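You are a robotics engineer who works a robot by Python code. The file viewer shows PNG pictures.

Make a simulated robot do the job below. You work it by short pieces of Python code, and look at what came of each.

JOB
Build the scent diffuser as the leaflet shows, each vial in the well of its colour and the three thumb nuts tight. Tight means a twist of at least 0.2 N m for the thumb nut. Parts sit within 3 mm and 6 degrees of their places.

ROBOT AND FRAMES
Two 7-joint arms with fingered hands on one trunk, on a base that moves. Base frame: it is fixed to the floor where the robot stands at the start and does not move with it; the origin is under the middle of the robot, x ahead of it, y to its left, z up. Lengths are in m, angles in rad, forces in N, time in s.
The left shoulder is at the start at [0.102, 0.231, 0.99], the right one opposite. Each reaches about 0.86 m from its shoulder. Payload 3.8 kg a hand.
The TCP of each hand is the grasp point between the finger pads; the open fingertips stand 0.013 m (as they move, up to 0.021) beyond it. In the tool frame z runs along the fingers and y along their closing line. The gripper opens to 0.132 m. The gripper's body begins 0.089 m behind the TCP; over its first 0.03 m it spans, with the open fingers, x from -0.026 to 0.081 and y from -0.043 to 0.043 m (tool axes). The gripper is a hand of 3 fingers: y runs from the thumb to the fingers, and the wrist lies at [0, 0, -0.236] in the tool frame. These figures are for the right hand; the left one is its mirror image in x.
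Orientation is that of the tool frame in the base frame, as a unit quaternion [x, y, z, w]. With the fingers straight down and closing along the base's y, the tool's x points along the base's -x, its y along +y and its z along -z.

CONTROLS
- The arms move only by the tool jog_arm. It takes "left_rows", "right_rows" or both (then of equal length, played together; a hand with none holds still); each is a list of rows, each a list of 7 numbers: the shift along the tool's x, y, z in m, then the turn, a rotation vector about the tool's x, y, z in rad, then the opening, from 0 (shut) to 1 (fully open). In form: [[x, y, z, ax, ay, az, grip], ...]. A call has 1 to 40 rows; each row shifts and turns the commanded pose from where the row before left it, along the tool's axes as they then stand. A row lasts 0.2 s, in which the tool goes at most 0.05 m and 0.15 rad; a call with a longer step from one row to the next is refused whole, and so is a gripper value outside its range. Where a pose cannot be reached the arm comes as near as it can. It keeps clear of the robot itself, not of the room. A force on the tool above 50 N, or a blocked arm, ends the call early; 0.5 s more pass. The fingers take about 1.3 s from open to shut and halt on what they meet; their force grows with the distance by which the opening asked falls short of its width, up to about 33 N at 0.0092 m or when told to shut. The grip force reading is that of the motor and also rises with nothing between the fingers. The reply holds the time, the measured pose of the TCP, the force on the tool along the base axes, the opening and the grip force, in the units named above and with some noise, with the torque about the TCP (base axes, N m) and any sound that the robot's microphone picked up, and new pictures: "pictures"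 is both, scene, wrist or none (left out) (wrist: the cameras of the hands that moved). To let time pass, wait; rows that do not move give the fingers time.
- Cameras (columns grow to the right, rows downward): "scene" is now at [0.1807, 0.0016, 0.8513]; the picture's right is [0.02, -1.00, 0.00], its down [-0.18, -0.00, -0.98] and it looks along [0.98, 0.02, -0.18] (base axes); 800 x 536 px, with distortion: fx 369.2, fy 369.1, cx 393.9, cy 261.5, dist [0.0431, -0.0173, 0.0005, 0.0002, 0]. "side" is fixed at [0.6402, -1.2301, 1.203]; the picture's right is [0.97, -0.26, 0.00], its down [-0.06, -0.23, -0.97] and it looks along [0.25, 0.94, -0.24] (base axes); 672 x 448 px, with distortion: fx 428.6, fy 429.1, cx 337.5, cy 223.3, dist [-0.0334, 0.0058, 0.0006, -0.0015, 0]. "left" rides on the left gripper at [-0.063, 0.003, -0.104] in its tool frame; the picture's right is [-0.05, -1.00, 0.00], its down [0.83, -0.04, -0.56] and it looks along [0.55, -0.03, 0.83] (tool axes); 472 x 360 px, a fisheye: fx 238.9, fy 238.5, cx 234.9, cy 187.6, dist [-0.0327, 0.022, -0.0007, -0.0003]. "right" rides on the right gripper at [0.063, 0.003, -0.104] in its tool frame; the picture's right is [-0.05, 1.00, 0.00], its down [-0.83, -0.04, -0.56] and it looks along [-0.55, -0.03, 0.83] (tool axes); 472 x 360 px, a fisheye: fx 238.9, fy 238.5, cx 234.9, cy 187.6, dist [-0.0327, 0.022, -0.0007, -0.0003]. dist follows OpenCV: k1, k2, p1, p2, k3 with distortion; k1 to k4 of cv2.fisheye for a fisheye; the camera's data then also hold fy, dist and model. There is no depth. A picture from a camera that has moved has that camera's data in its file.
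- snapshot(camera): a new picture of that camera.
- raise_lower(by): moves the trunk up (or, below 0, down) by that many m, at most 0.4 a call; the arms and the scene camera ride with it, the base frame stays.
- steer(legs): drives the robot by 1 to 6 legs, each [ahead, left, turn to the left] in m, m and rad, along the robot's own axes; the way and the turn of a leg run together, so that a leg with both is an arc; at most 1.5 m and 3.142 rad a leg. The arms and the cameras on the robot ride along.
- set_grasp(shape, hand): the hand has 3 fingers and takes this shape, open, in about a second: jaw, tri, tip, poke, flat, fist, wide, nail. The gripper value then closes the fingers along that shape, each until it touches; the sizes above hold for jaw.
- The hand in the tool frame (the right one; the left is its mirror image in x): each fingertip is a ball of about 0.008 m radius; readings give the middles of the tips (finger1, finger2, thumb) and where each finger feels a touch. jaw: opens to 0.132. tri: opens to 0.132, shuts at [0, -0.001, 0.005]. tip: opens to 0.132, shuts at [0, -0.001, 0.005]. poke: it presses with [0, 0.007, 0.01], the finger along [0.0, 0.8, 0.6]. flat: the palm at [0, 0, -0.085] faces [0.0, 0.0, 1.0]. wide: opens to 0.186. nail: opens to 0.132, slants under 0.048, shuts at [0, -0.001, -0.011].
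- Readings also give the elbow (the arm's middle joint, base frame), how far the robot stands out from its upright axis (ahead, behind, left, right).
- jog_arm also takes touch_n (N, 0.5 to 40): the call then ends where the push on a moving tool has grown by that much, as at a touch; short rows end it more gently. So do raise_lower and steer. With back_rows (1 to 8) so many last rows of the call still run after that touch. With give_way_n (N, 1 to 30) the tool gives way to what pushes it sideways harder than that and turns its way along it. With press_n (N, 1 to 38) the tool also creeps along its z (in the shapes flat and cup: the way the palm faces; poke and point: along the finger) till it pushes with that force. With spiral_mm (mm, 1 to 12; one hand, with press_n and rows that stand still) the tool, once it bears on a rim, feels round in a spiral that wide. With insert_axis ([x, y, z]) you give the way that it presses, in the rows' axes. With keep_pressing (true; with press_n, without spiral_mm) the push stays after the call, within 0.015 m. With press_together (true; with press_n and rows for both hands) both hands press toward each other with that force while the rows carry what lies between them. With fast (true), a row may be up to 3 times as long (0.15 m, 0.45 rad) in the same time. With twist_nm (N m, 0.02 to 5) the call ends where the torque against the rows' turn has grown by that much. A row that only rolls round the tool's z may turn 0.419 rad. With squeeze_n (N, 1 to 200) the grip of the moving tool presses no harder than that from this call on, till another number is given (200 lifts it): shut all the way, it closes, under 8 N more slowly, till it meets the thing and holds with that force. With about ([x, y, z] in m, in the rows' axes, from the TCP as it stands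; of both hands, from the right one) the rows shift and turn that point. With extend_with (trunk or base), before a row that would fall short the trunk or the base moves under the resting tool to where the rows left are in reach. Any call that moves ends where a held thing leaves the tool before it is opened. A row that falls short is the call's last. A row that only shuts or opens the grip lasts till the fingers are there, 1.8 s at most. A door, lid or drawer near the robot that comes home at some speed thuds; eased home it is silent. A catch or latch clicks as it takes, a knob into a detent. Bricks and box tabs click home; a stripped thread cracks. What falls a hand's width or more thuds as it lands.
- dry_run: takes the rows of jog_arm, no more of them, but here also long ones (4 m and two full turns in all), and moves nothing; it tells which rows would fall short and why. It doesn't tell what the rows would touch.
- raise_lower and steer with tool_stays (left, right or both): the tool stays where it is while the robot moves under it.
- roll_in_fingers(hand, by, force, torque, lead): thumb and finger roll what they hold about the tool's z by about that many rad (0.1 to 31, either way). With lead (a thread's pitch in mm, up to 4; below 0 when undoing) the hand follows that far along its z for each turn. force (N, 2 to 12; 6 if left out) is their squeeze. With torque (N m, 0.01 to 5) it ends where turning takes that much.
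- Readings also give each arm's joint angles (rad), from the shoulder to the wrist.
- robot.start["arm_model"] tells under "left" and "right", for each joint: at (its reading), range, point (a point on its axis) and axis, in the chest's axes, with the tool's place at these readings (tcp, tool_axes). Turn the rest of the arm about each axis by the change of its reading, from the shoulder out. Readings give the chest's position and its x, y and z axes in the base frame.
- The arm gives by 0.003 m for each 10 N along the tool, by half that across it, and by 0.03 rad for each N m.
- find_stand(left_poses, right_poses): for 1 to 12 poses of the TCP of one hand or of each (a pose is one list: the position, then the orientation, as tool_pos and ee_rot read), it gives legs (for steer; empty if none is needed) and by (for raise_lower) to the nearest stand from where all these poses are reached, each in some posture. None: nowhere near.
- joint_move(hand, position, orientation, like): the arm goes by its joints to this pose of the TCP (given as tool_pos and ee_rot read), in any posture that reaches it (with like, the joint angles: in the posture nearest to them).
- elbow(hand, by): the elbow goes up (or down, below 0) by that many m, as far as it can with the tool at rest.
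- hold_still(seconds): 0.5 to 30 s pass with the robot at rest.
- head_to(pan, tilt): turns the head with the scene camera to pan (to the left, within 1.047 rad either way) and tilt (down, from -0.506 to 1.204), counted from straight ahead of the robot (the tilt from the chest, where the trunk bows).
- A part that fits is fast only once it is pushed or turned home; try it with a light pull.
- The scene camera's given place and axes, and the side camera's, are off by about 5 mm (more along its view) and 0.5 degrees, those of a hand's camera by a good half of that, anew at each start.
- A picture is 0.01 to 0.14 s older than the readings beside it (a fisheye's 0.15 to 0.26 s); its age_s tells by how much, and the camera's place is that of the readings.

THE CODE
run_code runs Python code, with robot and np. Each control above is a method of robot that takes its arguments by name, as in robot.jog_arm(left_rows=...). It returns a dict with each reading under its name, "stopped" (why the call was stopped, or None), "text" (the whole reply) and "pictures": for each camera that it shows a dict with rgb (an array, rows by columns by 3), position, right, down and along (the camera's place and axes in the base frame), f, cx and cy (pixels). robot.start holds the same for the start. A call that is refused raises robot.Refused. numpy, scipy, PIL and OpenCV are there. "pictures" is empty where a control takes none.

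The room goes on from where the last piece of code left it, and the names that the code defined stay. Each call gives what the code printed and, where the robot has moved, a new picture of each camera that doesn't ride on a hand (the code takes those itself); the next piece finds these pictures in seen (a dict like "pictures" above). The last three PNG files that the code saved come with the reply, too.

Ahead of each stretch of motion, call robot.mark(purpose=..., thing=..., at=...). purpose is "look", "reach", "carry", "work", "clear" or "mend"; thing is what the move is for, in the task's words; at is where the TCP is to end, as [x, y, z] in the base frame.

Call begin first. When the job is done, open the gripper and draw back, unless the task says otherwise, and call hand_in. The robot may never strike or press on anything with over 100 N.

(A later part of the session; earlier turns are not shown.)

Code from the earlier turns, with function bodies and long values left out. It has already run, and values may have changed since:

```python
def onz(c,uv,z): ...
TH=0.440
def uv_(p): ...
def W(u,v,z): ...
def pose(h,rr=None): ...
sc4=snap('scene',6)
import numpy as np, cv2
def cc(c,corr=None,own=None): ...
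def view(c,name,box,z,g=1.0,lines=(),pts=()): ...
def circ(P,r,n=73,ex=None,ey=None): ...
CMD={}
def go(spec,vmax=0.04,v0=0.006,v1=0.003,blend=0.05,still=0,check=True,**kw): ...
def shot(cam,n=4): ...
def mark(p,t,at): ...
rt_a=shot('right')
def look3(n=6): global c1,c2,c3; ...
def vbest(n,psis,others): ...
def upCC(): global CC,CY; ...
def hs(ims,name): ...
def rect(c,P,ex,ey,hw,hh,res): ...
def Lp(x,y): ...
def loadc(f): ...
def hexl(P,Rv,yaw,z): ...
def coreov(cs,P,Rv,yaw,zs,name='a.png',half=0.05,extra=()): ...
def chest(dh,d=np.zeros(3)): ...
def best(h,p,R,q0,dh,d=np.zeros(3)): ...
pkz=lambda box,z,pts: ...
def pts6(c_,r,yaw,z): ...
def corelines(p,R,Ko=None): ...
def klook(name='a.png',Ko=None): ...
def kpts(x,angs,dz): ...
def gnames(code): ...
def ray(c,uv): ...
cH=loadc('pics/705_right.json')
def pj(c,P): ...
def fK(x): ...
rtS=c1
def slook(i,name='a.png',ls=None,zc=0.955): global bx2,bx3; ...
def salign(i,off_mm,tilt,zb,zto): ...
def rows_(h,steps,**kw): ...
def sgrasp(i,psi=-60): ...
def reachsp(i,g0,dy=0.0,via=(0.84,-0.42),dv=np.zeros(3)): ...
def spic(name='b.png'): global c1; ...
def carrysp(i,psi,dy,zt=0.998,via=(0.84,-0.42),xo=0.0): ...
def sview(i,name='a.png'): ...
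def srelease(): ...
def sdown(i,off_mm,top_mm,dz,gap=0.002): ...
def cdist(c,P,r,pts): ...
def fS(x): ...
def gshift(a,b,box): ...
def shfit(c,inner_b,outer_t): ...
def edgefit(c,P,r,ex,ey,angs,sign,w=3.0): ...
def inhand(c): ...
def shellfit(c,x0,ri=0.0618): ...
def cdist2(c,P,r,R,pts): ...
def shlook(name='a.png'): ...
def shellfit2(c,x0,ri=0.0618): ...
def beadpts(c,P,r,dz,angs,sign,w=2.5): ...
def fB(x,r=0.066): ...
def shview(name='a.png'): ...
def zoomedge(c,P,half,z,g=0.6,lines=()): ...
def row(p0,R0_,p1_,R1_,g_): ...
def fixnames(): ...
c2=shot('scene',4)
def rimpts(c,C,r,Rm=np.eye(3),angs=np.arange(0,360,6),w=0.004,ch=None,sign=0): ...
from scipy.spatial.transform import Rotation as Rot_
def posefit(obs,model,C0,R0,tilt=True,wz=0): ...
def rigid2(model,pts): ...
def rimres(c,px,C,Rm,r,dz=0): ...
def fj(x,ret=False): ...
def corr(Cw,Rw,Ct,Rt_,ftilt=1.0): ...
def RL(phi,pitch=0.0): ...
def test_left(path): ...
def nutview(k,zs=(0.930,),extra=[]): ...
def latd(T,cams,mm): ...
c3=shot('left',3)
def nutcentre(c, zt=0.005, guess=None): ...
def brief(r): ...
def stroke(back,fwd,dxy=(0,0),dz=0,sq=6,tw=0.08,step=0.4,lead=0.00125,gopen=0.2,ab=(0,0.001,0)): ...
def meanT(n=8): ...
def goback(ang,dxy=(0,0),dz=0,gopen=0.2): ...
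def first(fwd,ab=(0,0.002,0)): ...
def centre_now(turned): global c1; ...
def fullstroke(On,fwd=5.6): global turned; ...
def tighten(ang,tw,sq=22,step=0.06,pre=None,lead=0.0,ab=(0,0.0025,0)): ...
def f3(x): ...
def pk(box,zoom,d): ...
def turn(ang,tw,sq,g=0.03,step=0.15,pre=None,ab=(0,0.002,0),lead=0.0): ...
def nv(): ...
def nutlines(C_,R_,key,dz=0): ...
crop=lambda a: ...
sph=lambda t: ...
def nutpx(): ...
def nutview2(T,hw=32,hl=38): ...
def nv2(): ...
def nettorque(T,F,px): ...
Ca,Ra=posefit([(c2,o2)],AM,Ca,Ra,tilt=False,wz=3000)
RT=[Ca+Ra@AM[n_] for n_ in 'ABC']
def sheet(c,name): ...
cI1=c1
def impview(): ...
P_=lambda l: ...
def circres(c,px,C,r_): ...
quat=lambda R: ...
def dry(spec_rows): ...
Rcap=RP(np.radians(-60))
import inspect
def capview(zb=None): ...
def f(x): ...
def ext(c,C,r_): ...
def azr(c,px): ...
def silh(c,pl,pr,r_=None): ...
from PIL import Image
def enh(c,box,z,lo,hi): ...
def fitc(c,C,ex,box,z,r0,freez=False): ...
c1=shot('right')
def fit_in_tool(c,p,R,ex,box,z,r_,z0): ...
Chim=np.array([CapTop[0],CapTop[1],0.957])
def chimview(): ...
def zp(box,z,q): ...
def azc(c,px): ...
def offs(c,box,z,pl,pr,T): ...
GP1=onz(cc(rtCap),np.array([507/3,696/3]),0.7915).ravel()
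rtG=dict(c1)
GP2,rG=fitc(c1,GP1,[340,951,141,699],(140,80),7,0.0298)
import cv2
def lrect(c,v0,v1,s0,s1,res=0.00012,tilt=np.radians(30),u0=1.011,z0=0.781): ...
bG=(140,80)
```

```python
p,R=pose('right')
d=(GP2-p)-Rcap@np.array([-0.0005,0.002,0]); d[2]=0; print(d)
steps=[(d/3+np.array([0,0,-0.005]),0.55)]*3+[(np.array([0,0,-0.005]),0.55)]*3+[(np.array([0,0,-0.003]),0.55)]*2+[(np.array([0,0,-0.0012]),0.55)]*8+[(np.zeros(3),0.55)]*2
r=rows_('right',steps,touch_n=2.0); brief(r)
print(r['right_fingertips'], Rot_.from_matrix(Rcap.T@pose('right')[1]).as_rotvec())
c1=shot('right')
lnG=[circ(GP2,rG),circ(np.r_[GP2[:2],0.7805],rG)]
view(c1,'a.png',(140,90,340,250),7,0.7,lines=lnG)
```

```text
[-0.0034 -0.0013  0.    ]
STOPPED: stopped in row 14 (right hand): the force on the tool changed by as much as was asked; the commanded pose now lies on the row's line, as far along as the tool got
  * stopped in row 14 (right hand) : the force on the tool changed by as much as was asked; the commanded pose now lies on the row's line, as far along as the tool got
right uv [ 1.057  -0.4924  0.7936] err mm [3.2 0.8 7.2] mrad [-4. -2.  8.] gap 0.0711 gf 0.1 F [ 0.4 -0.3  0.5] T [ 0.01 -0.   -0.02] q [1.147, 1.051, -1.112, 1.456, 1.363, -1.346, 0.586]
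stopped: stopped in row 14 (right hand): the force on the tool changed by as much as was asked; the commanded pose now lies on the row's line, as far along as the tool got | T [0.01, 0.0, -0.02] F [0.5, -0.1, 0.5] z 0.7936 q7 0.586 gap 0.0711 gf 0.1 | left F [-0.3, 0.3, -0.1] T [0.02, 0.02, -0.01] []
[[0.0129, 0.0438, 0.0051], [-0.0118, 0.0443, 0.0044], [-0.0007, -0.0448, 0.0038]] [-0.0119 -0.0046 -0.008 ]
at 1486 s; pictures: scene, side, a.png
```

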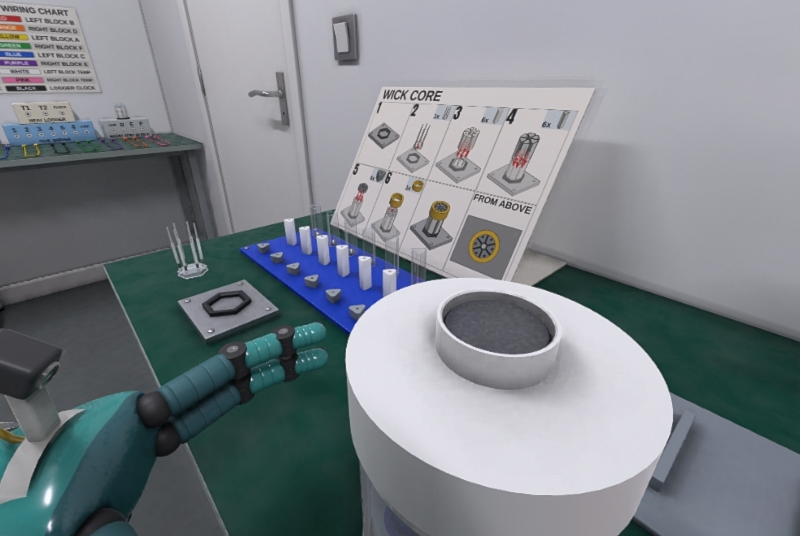

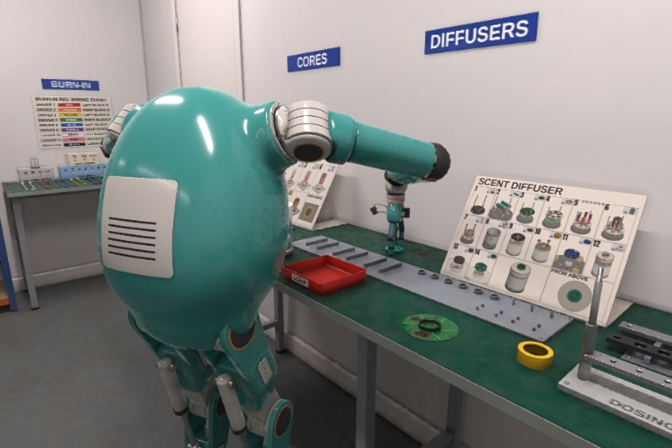

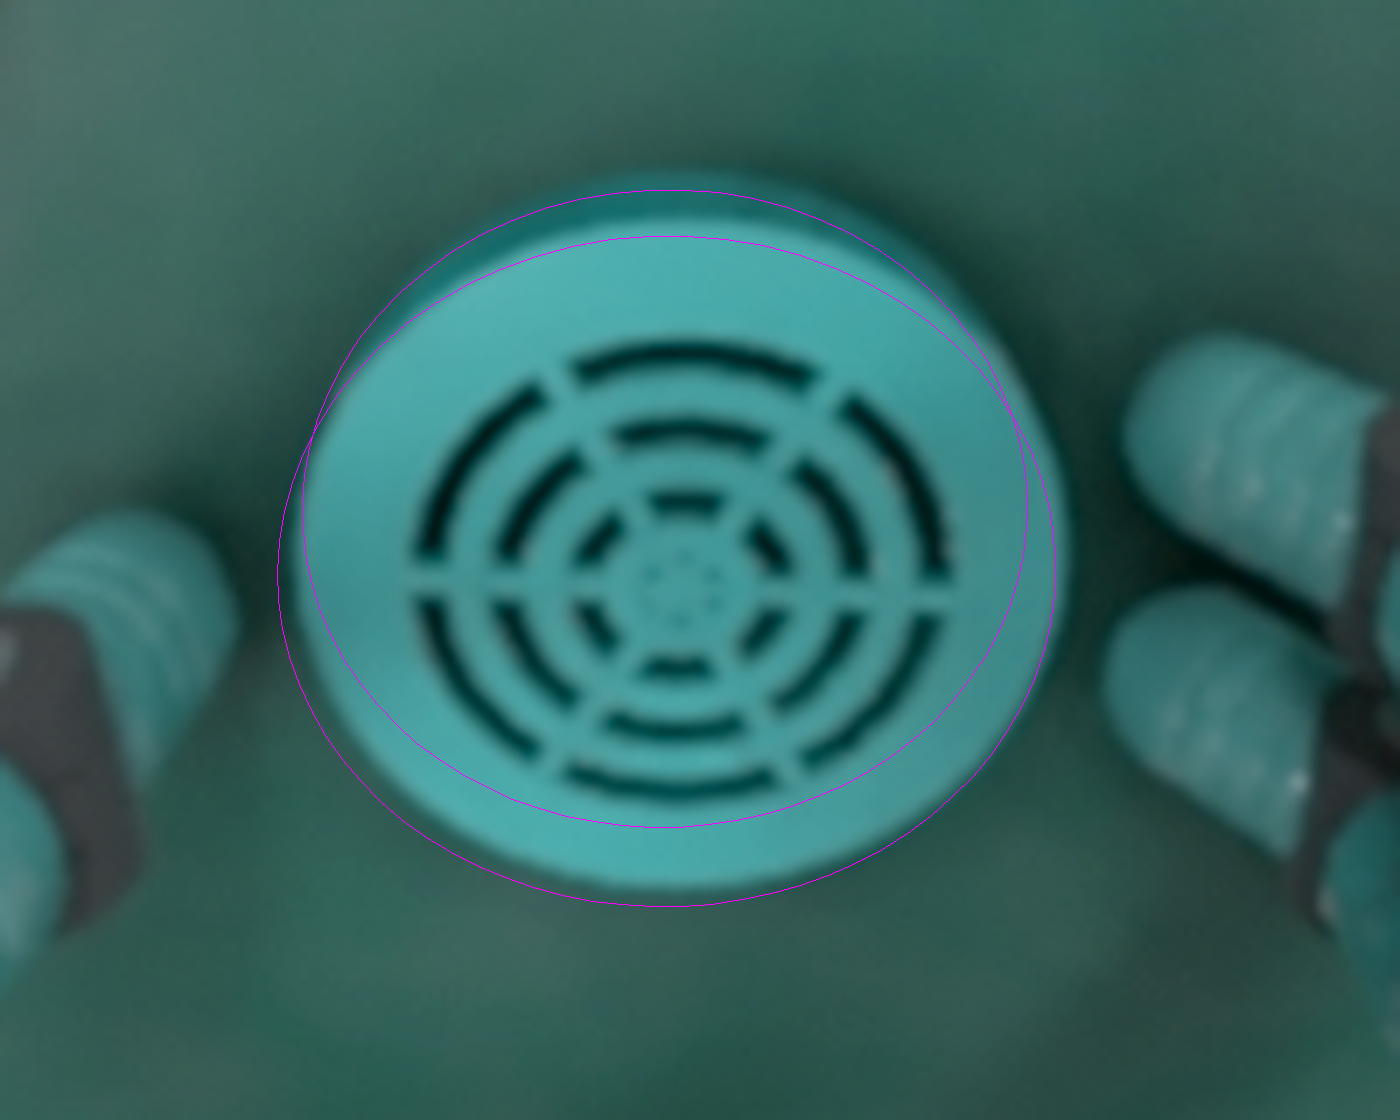

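```python
r=rows_('right',[(np.array([0,0,-0.0003]),0.51),(np.zeros(3),0.0),(np.zeros(3),0.0),(np.zeros(3),0.0)],squeeze_n=6); brief(r)
print(r['right_fingertips'])
c1=shot('right'); gril0=dict(c1); pG0,RG0=pose('right')
view(c1,'a.png',(140,90,340,250),7,0.7,lines=lnG)
```

```text
* right_touch : [[0.0101, 0.028, 0.0045], [-0.0089, 0.0283, 0.0052], [0.0005, -0.0341, 0.0074]]
right uv [ 1.0568 -0.4932  0.7939] err mm [-0.3 -0.8  0.6] mrad [-2.  4.  2.] gap 0.053 gf 6.4 F [-1.5 -0.6  2.3] T [-0.07  0.1   0.  ] q [1.147, 1.049, -1.112, 1.454, 1.365, -1.349, 0.586]
stopped: None | T [-0.11, 0.06, 0.0] F [-1.1, -1.2, 2.3] z 0.7939 q7 0.586 gap 0.053 gf 6.4 | left F [0.3, 0.0, 0.4] T [-0.01, -0.04, 0.01] []
[[0.0128, 0.0342, 0.0043], [-0.0122, 0.0322, 0.0053], [-0.0005, -0.0378, 0.0042]]
at 1488 s; pictures: scene, side, a.png
```

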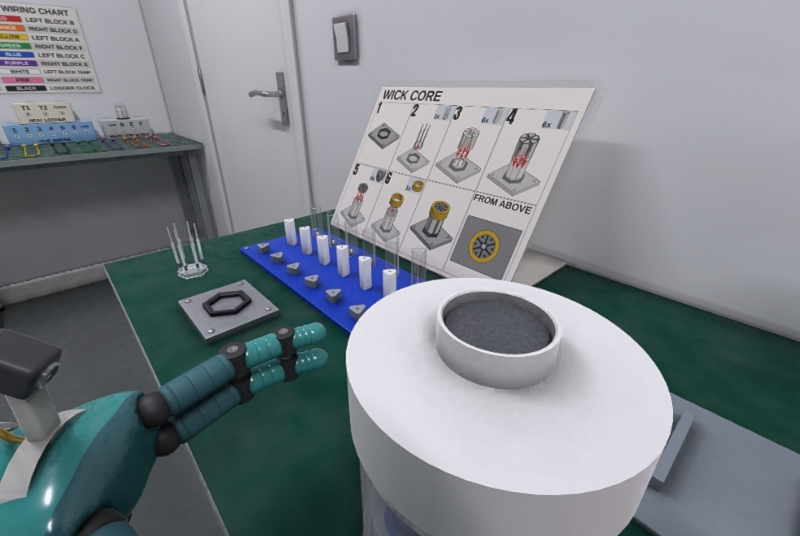

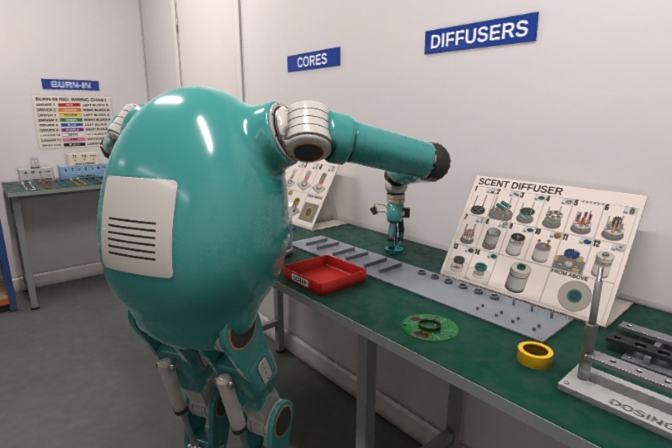

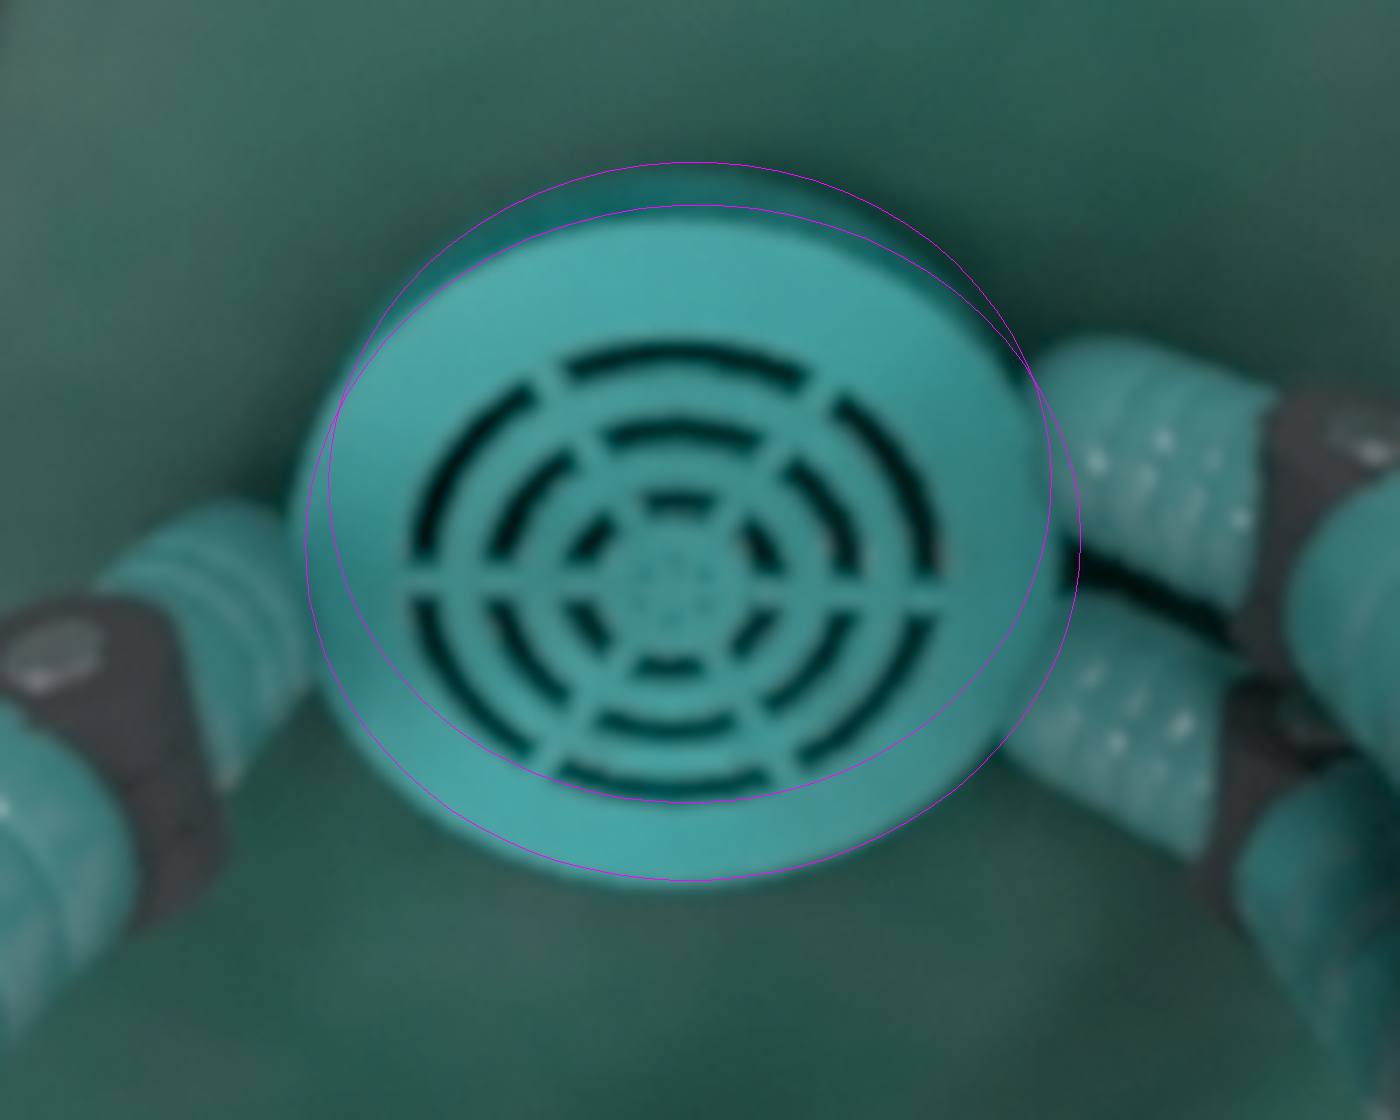

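```python
mark('carry','grille',Chim+[0,0,0.008])
r=rows_('right',[(np.array([0,0,0.003]),0.0),(np.array([0,0,0.006]),0.0),(np.array([0,0,0.008]),0.0),(np.array([0,0,0.006]),0.0),(np.zeros(3),0.0),(np.zeros(3),0.0)]); brief(r)
print(r['right_fingertips'])
c1=shot('right'); gril1=dict(c1)
view(c1,'a.png',(140,90,340,250),7,0.7)
```

```text
* right_touch : [[0.0099, 0.0288, 0.0038], [-0.0086, 0.0281, 0.0057], [0.0002, -0.0289, 0.0041]]
right uv [ 1.0566 -0.4918  0.8154] err mm [-0.5  0.7 -0.9] mrad [ 1. -1.  0.] gap 0.0527 gf 6.2 F [ 0.6  0.3 -1. ] T [0.03 0.04 0.  ] q [1.169, 1.077, -1.093, 1.491, 1.382, -1.386, 0.599]
stopped: None | T [0.01, 0.05, 0.0] F [0.4, 0.5, -1.0] z 0.8154 q7 0.599 gap 0.0527 gf 6.2 | left F [-0.7, -0.4, 0.0] T [-0.01, 0.05, 0.0] []
[[0.0128, 0.0342, 0.0043], [-0.0125, 0.0349, 0.0046], [0.0002, -0.0359, 0.0033]]
at 1489 s; pictures: scene, side, a.png
```

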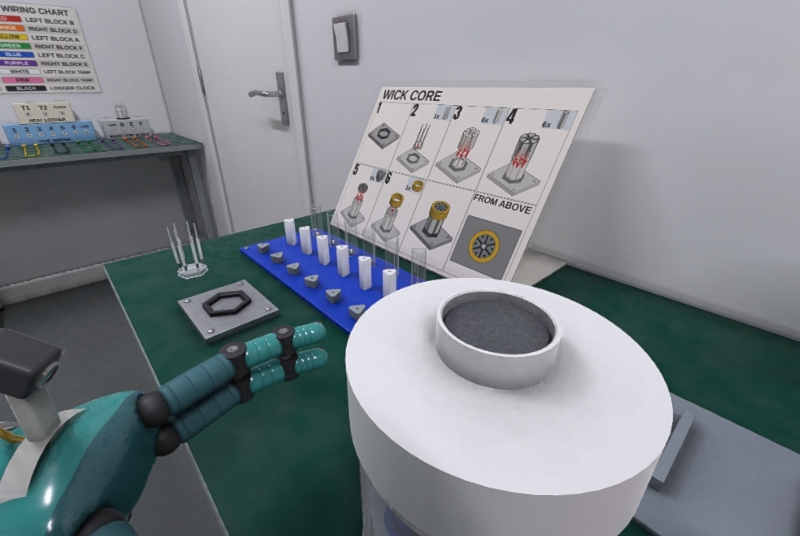

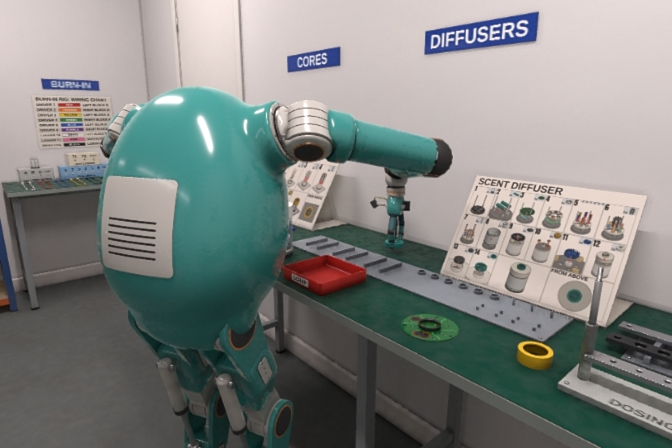

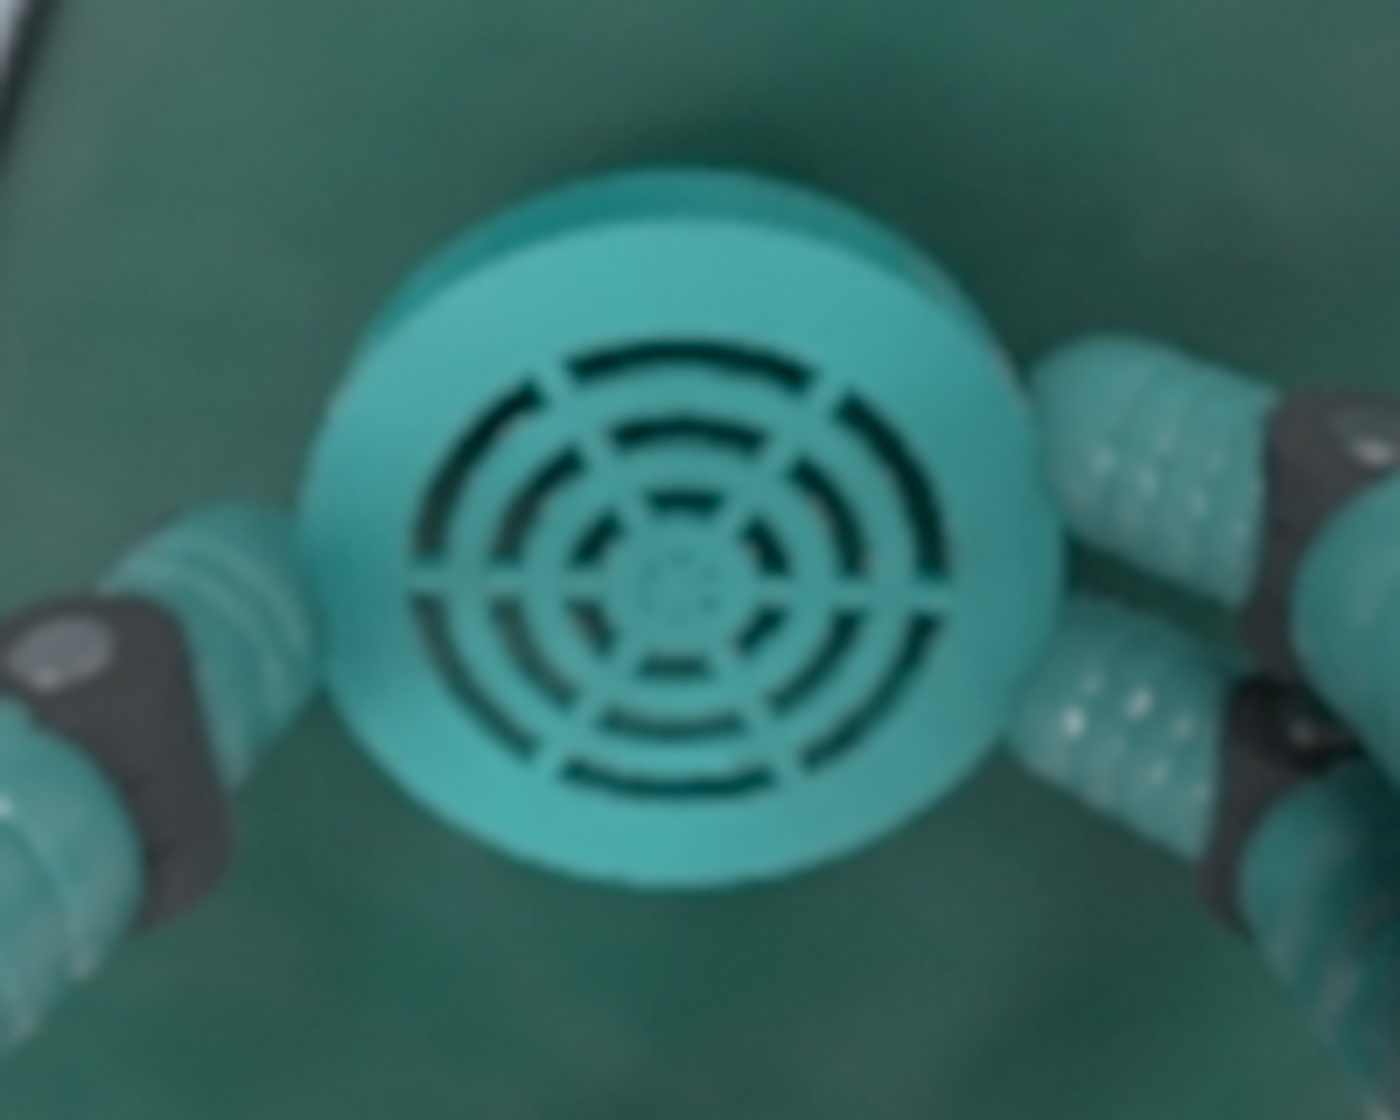

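```python
p0,R0=CMD['right']
R1g=Rot_.from_rotvec([0,0,np.radians(14.3)]).as_matrix()@R0
Rmid=Rot_.from_rotvec([0,0,np.radians(7)]).as_matrix()@R0
tgt=W(0.7358,-0.2625,0.979)
w1=p0+[0,0,0.02]
w2=p0+0.25*(tgt-p0); w2[2]=0.93
w3=p0+0.7*(tgt-p0); w3[2]=1.0
w4=tgt+[0,0,0.014]
r=go({'right':[(w1,R0,0.0),(w2,Rmid,0.0),(w3,R1g,0.0),(w4,R1g,0.0),(tgt,R1g,0.0)]},vmax=0.03,v0=0.005,v1=0.003,still=2); brief(r)
BS=(400,240,600,400); BL=(190,0,310,55)
def chimview():
    look3()
    ln=[np.array([[Chim[0],Chim[1],0.945],[Chim[0],Chim[1],0.99]])]
    view(c2,'a.png',BS,7,0.9,lines=ln); view(c3,'b.png',BL,12,0.9,lines=ln)
    view(c1,'c.png',(140,90,340,250),7,0.8,lines=ln)
chimview()
```

```text
* right_touch : [[0.0101, 0.0281, 0.0037], [-0.0088, 0.028, 0.0053], [0.0007, -0.0292, 0.0041]]
right uv [ 0.735  -0.2617  0.9801] err mm [-0.8  0.8  1.1] mrad [10.  1. -4.] gap 0.0528 gf 5.7 F [ 0.3  0.2 -0.2] T [-0.01 -0.   -0.01] q [1.707, 0.496, -1.162, 1.922, 1.581, -1.672, 1.477]
stopped: None | T [-0.01, -0.01, -0.01] F [0.2, 0.3, -0.2] z 0.9801 q7 1.477 gap 0.0528 gf 5.7 | left F [-0.4, 0.8, -0.5] T [-0.04, 0.05, 0.0] []
at 1494 s; pictures: scene, side, a.png, b.png, c.png
```

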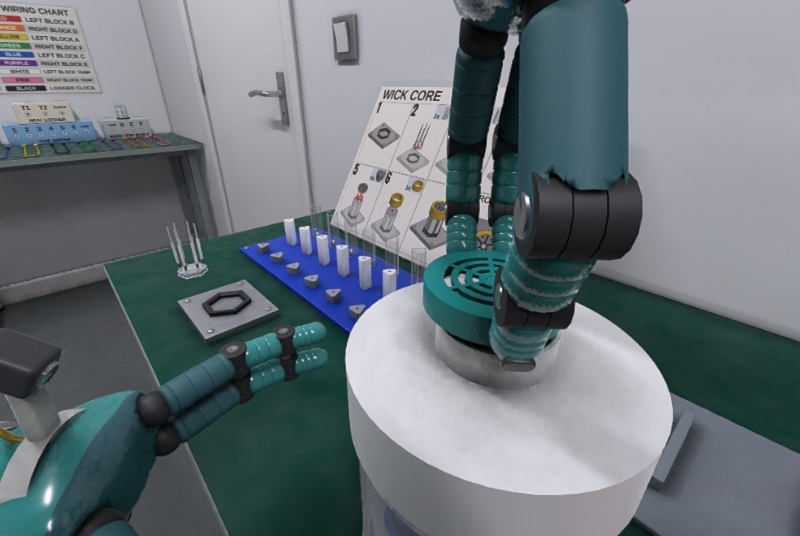

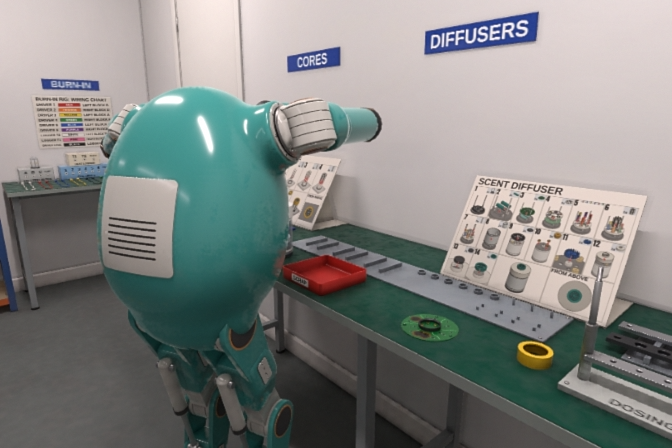

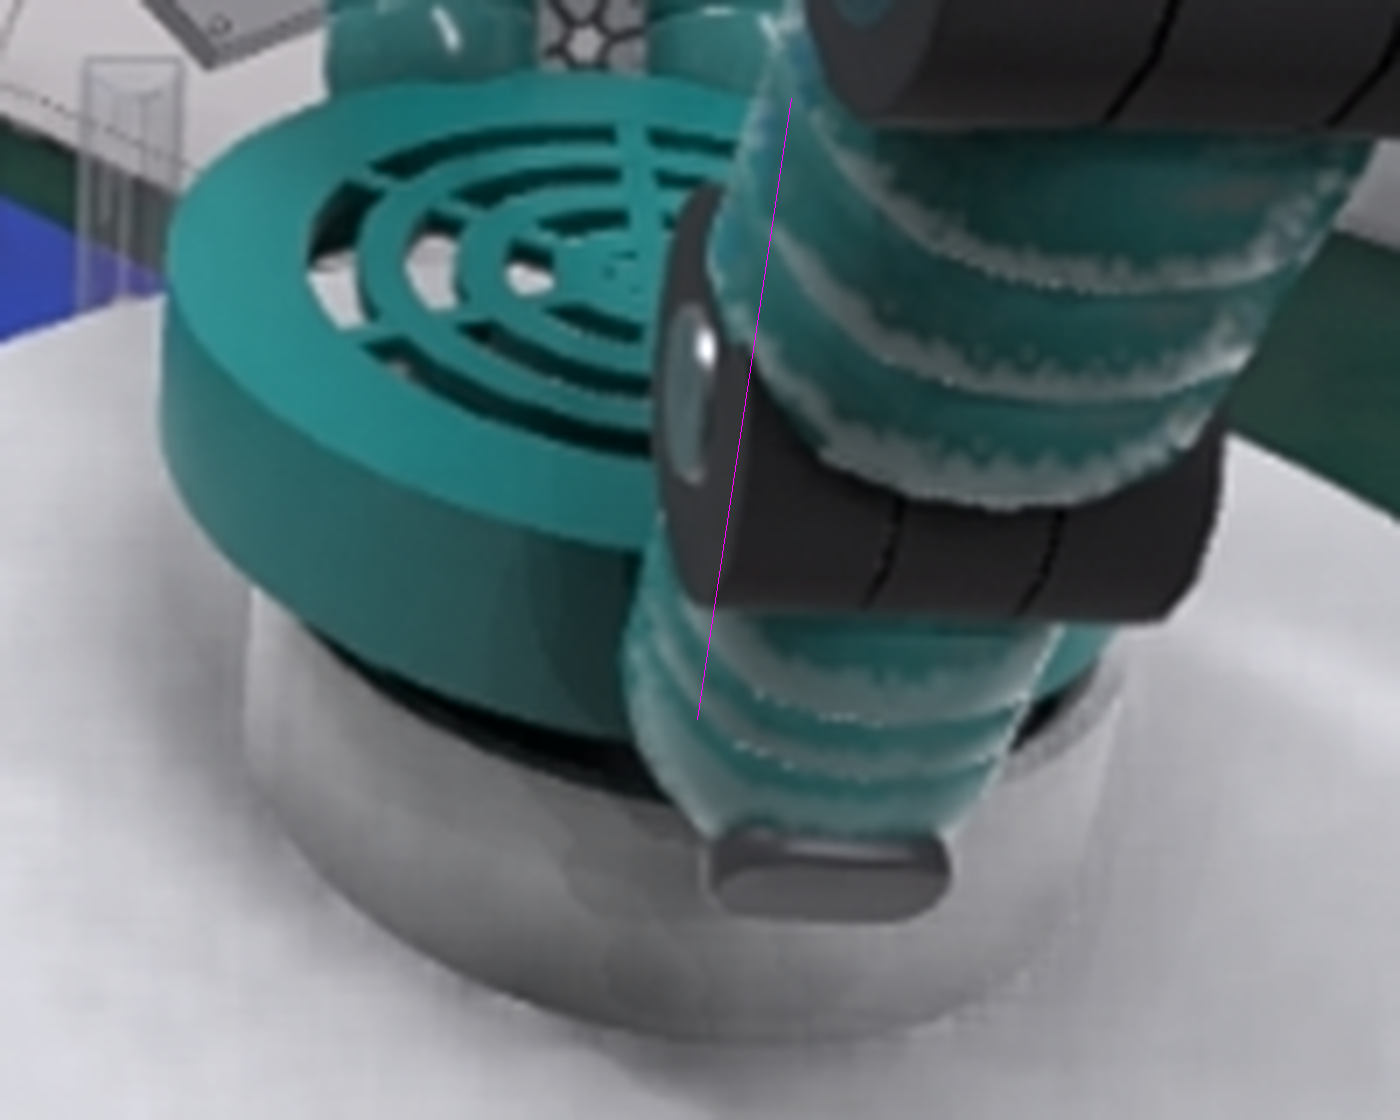

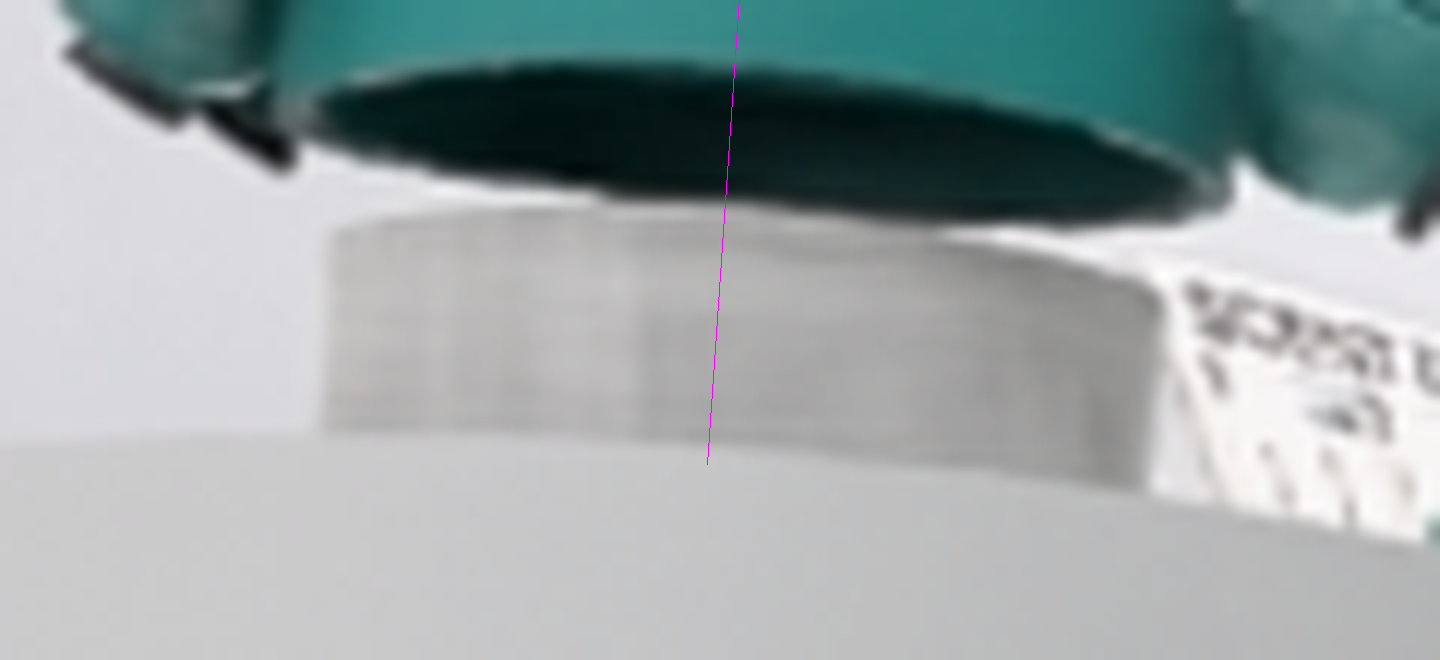

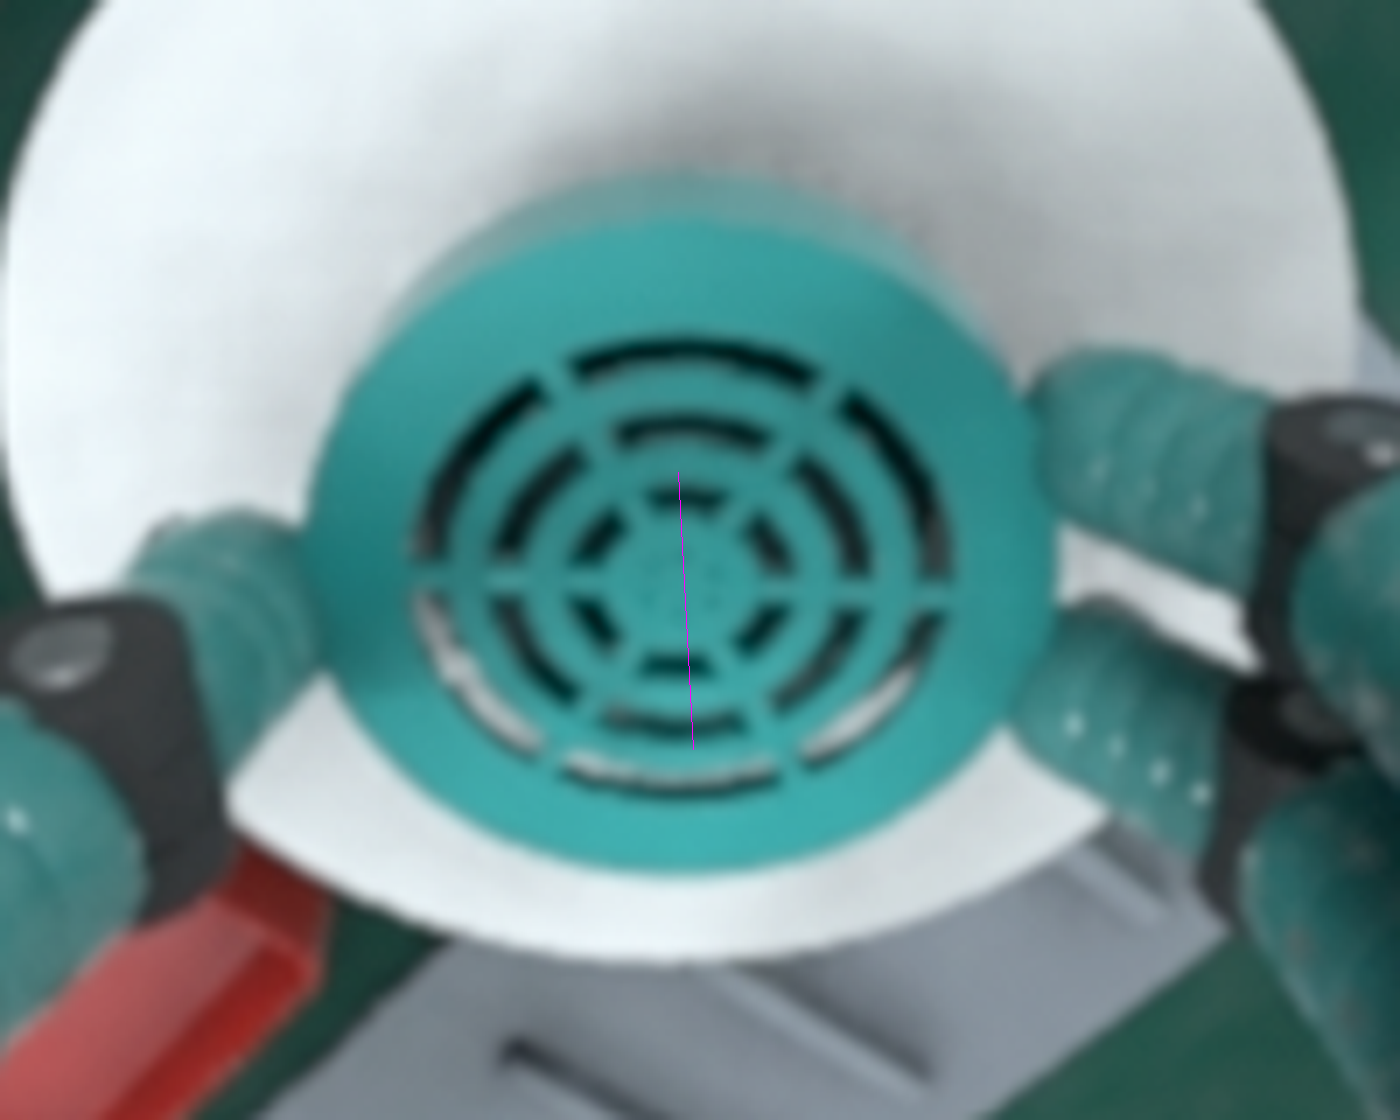

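```python
def off1(c,box,z,q,T):
    a=azc(c,zp(box,z,q)); dd=(T-np.array(c['position']))[:2]; return -np.sin(a-np.arctan2(dd[1],dd[0]))*np.linalg.norm(dd)*1e3
print('scene chimney L,R',[round(off1(c2,BS,7,q,Chim),2) for q in ((247,680),(1113,740))])
print('scene grille left, centre',[round(off1(c2,BS,7,q,Chim),2) for q in ((161,400),(167,260),(640,276))])
for nm,pl,pr in (('outer',(330,250),(1163,315)),('grille',(273,95),(1236,180))):
    print('left',nm,np.round(offs(c3,BL,12,pl,pr,Chim),2))
view(c2,'a.png',(470,262,510,297),30,0.7)
```

```text
scene chimney L,R [np.float64(-28.06), np.float64(24.18)]
scene grille left, centre [np.float64(-34.35), np.float64(-34.29), np.float64(-6.17)]
left outer [ 1.86 26.57]
left grille [ 1.73 30.56]
at 1494 s; pictures: a.png
```

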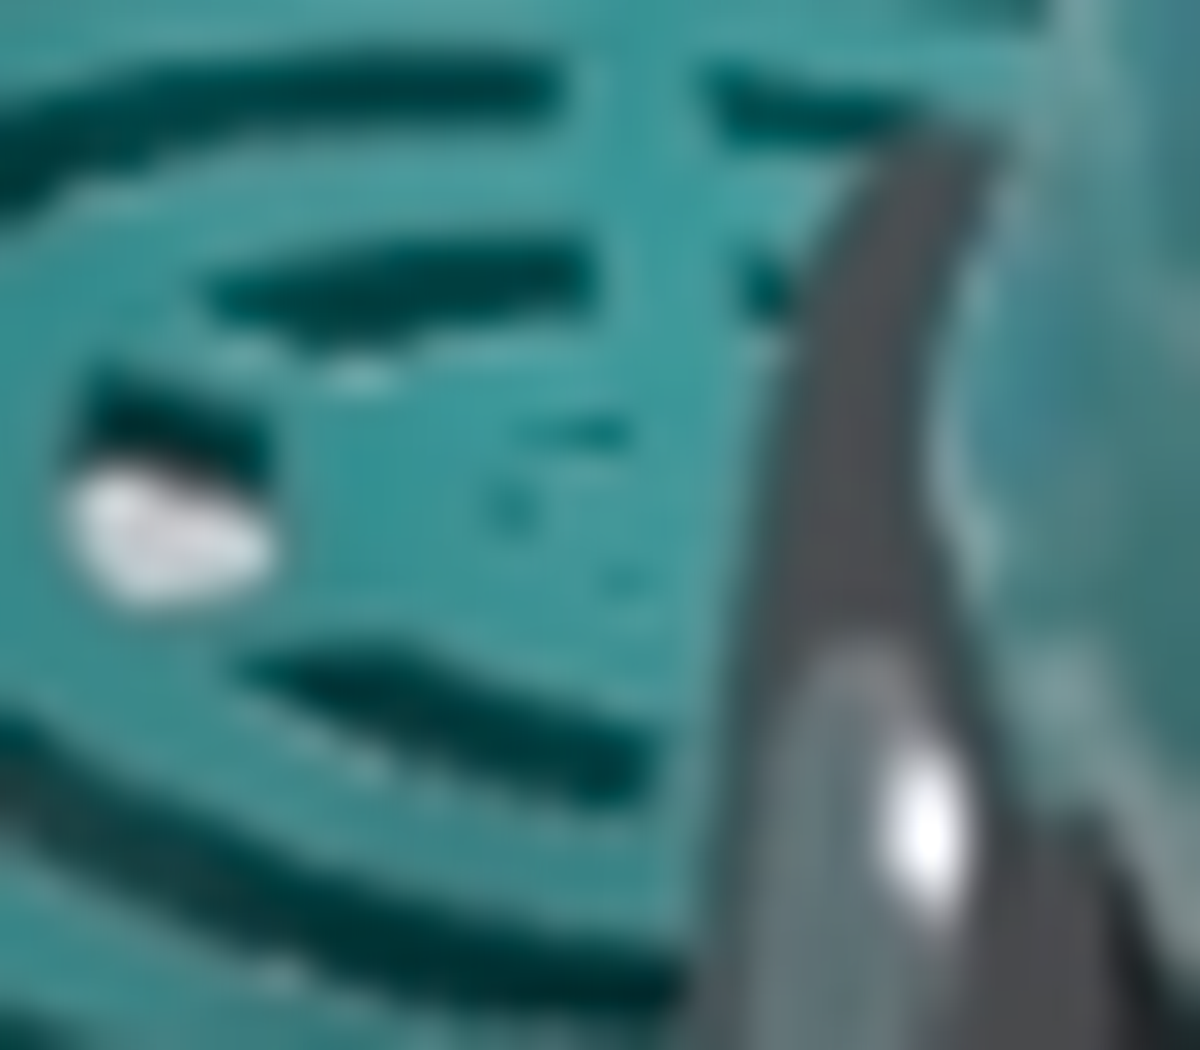

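```python
d=latd(Chim,[c2,c3],[3.1,0.1]); print(d)
steps=[(d/2+np.array([0,0,-0.0016]),0.0)]*2+[(np.zeros(3),0.0)]*2
r=rows_('right',steps,touch_n=2.0); brief(r)
chimview()
```

```text
[ 0.0032 -0.0008  0.    ]
  * right_touch : [[0.0103, 0.0284, 0.0036], [-0.0086, 0.0281, 0.0054], [0.0013, -0.029, 0.0043]]
right uv [ 0.7379 -0.2637  0.976 ] err mm [-0.5  0.9  0.2] mrad [10.  1. -4.] gap 0.0528 gf 6.1 F [-1.4  0.4  0.6] T [ 0.02  0.   -0.03] q [1.695, 0.506, -1.166, 1.929, 1.574, -1.667, 1.47]
stopped: None | T [0.02, 0.01, -0.03] F [-1.4, -0.2, 0.6] z 0.976 q7 1.47 gap 0.0528 gf 6.1 | left F [0.8, -0.9, 0.8] T [0.02, 0.02, 0.0] []
at 1495 s; pictures: scene, side, a.png, b.png, c.png
```

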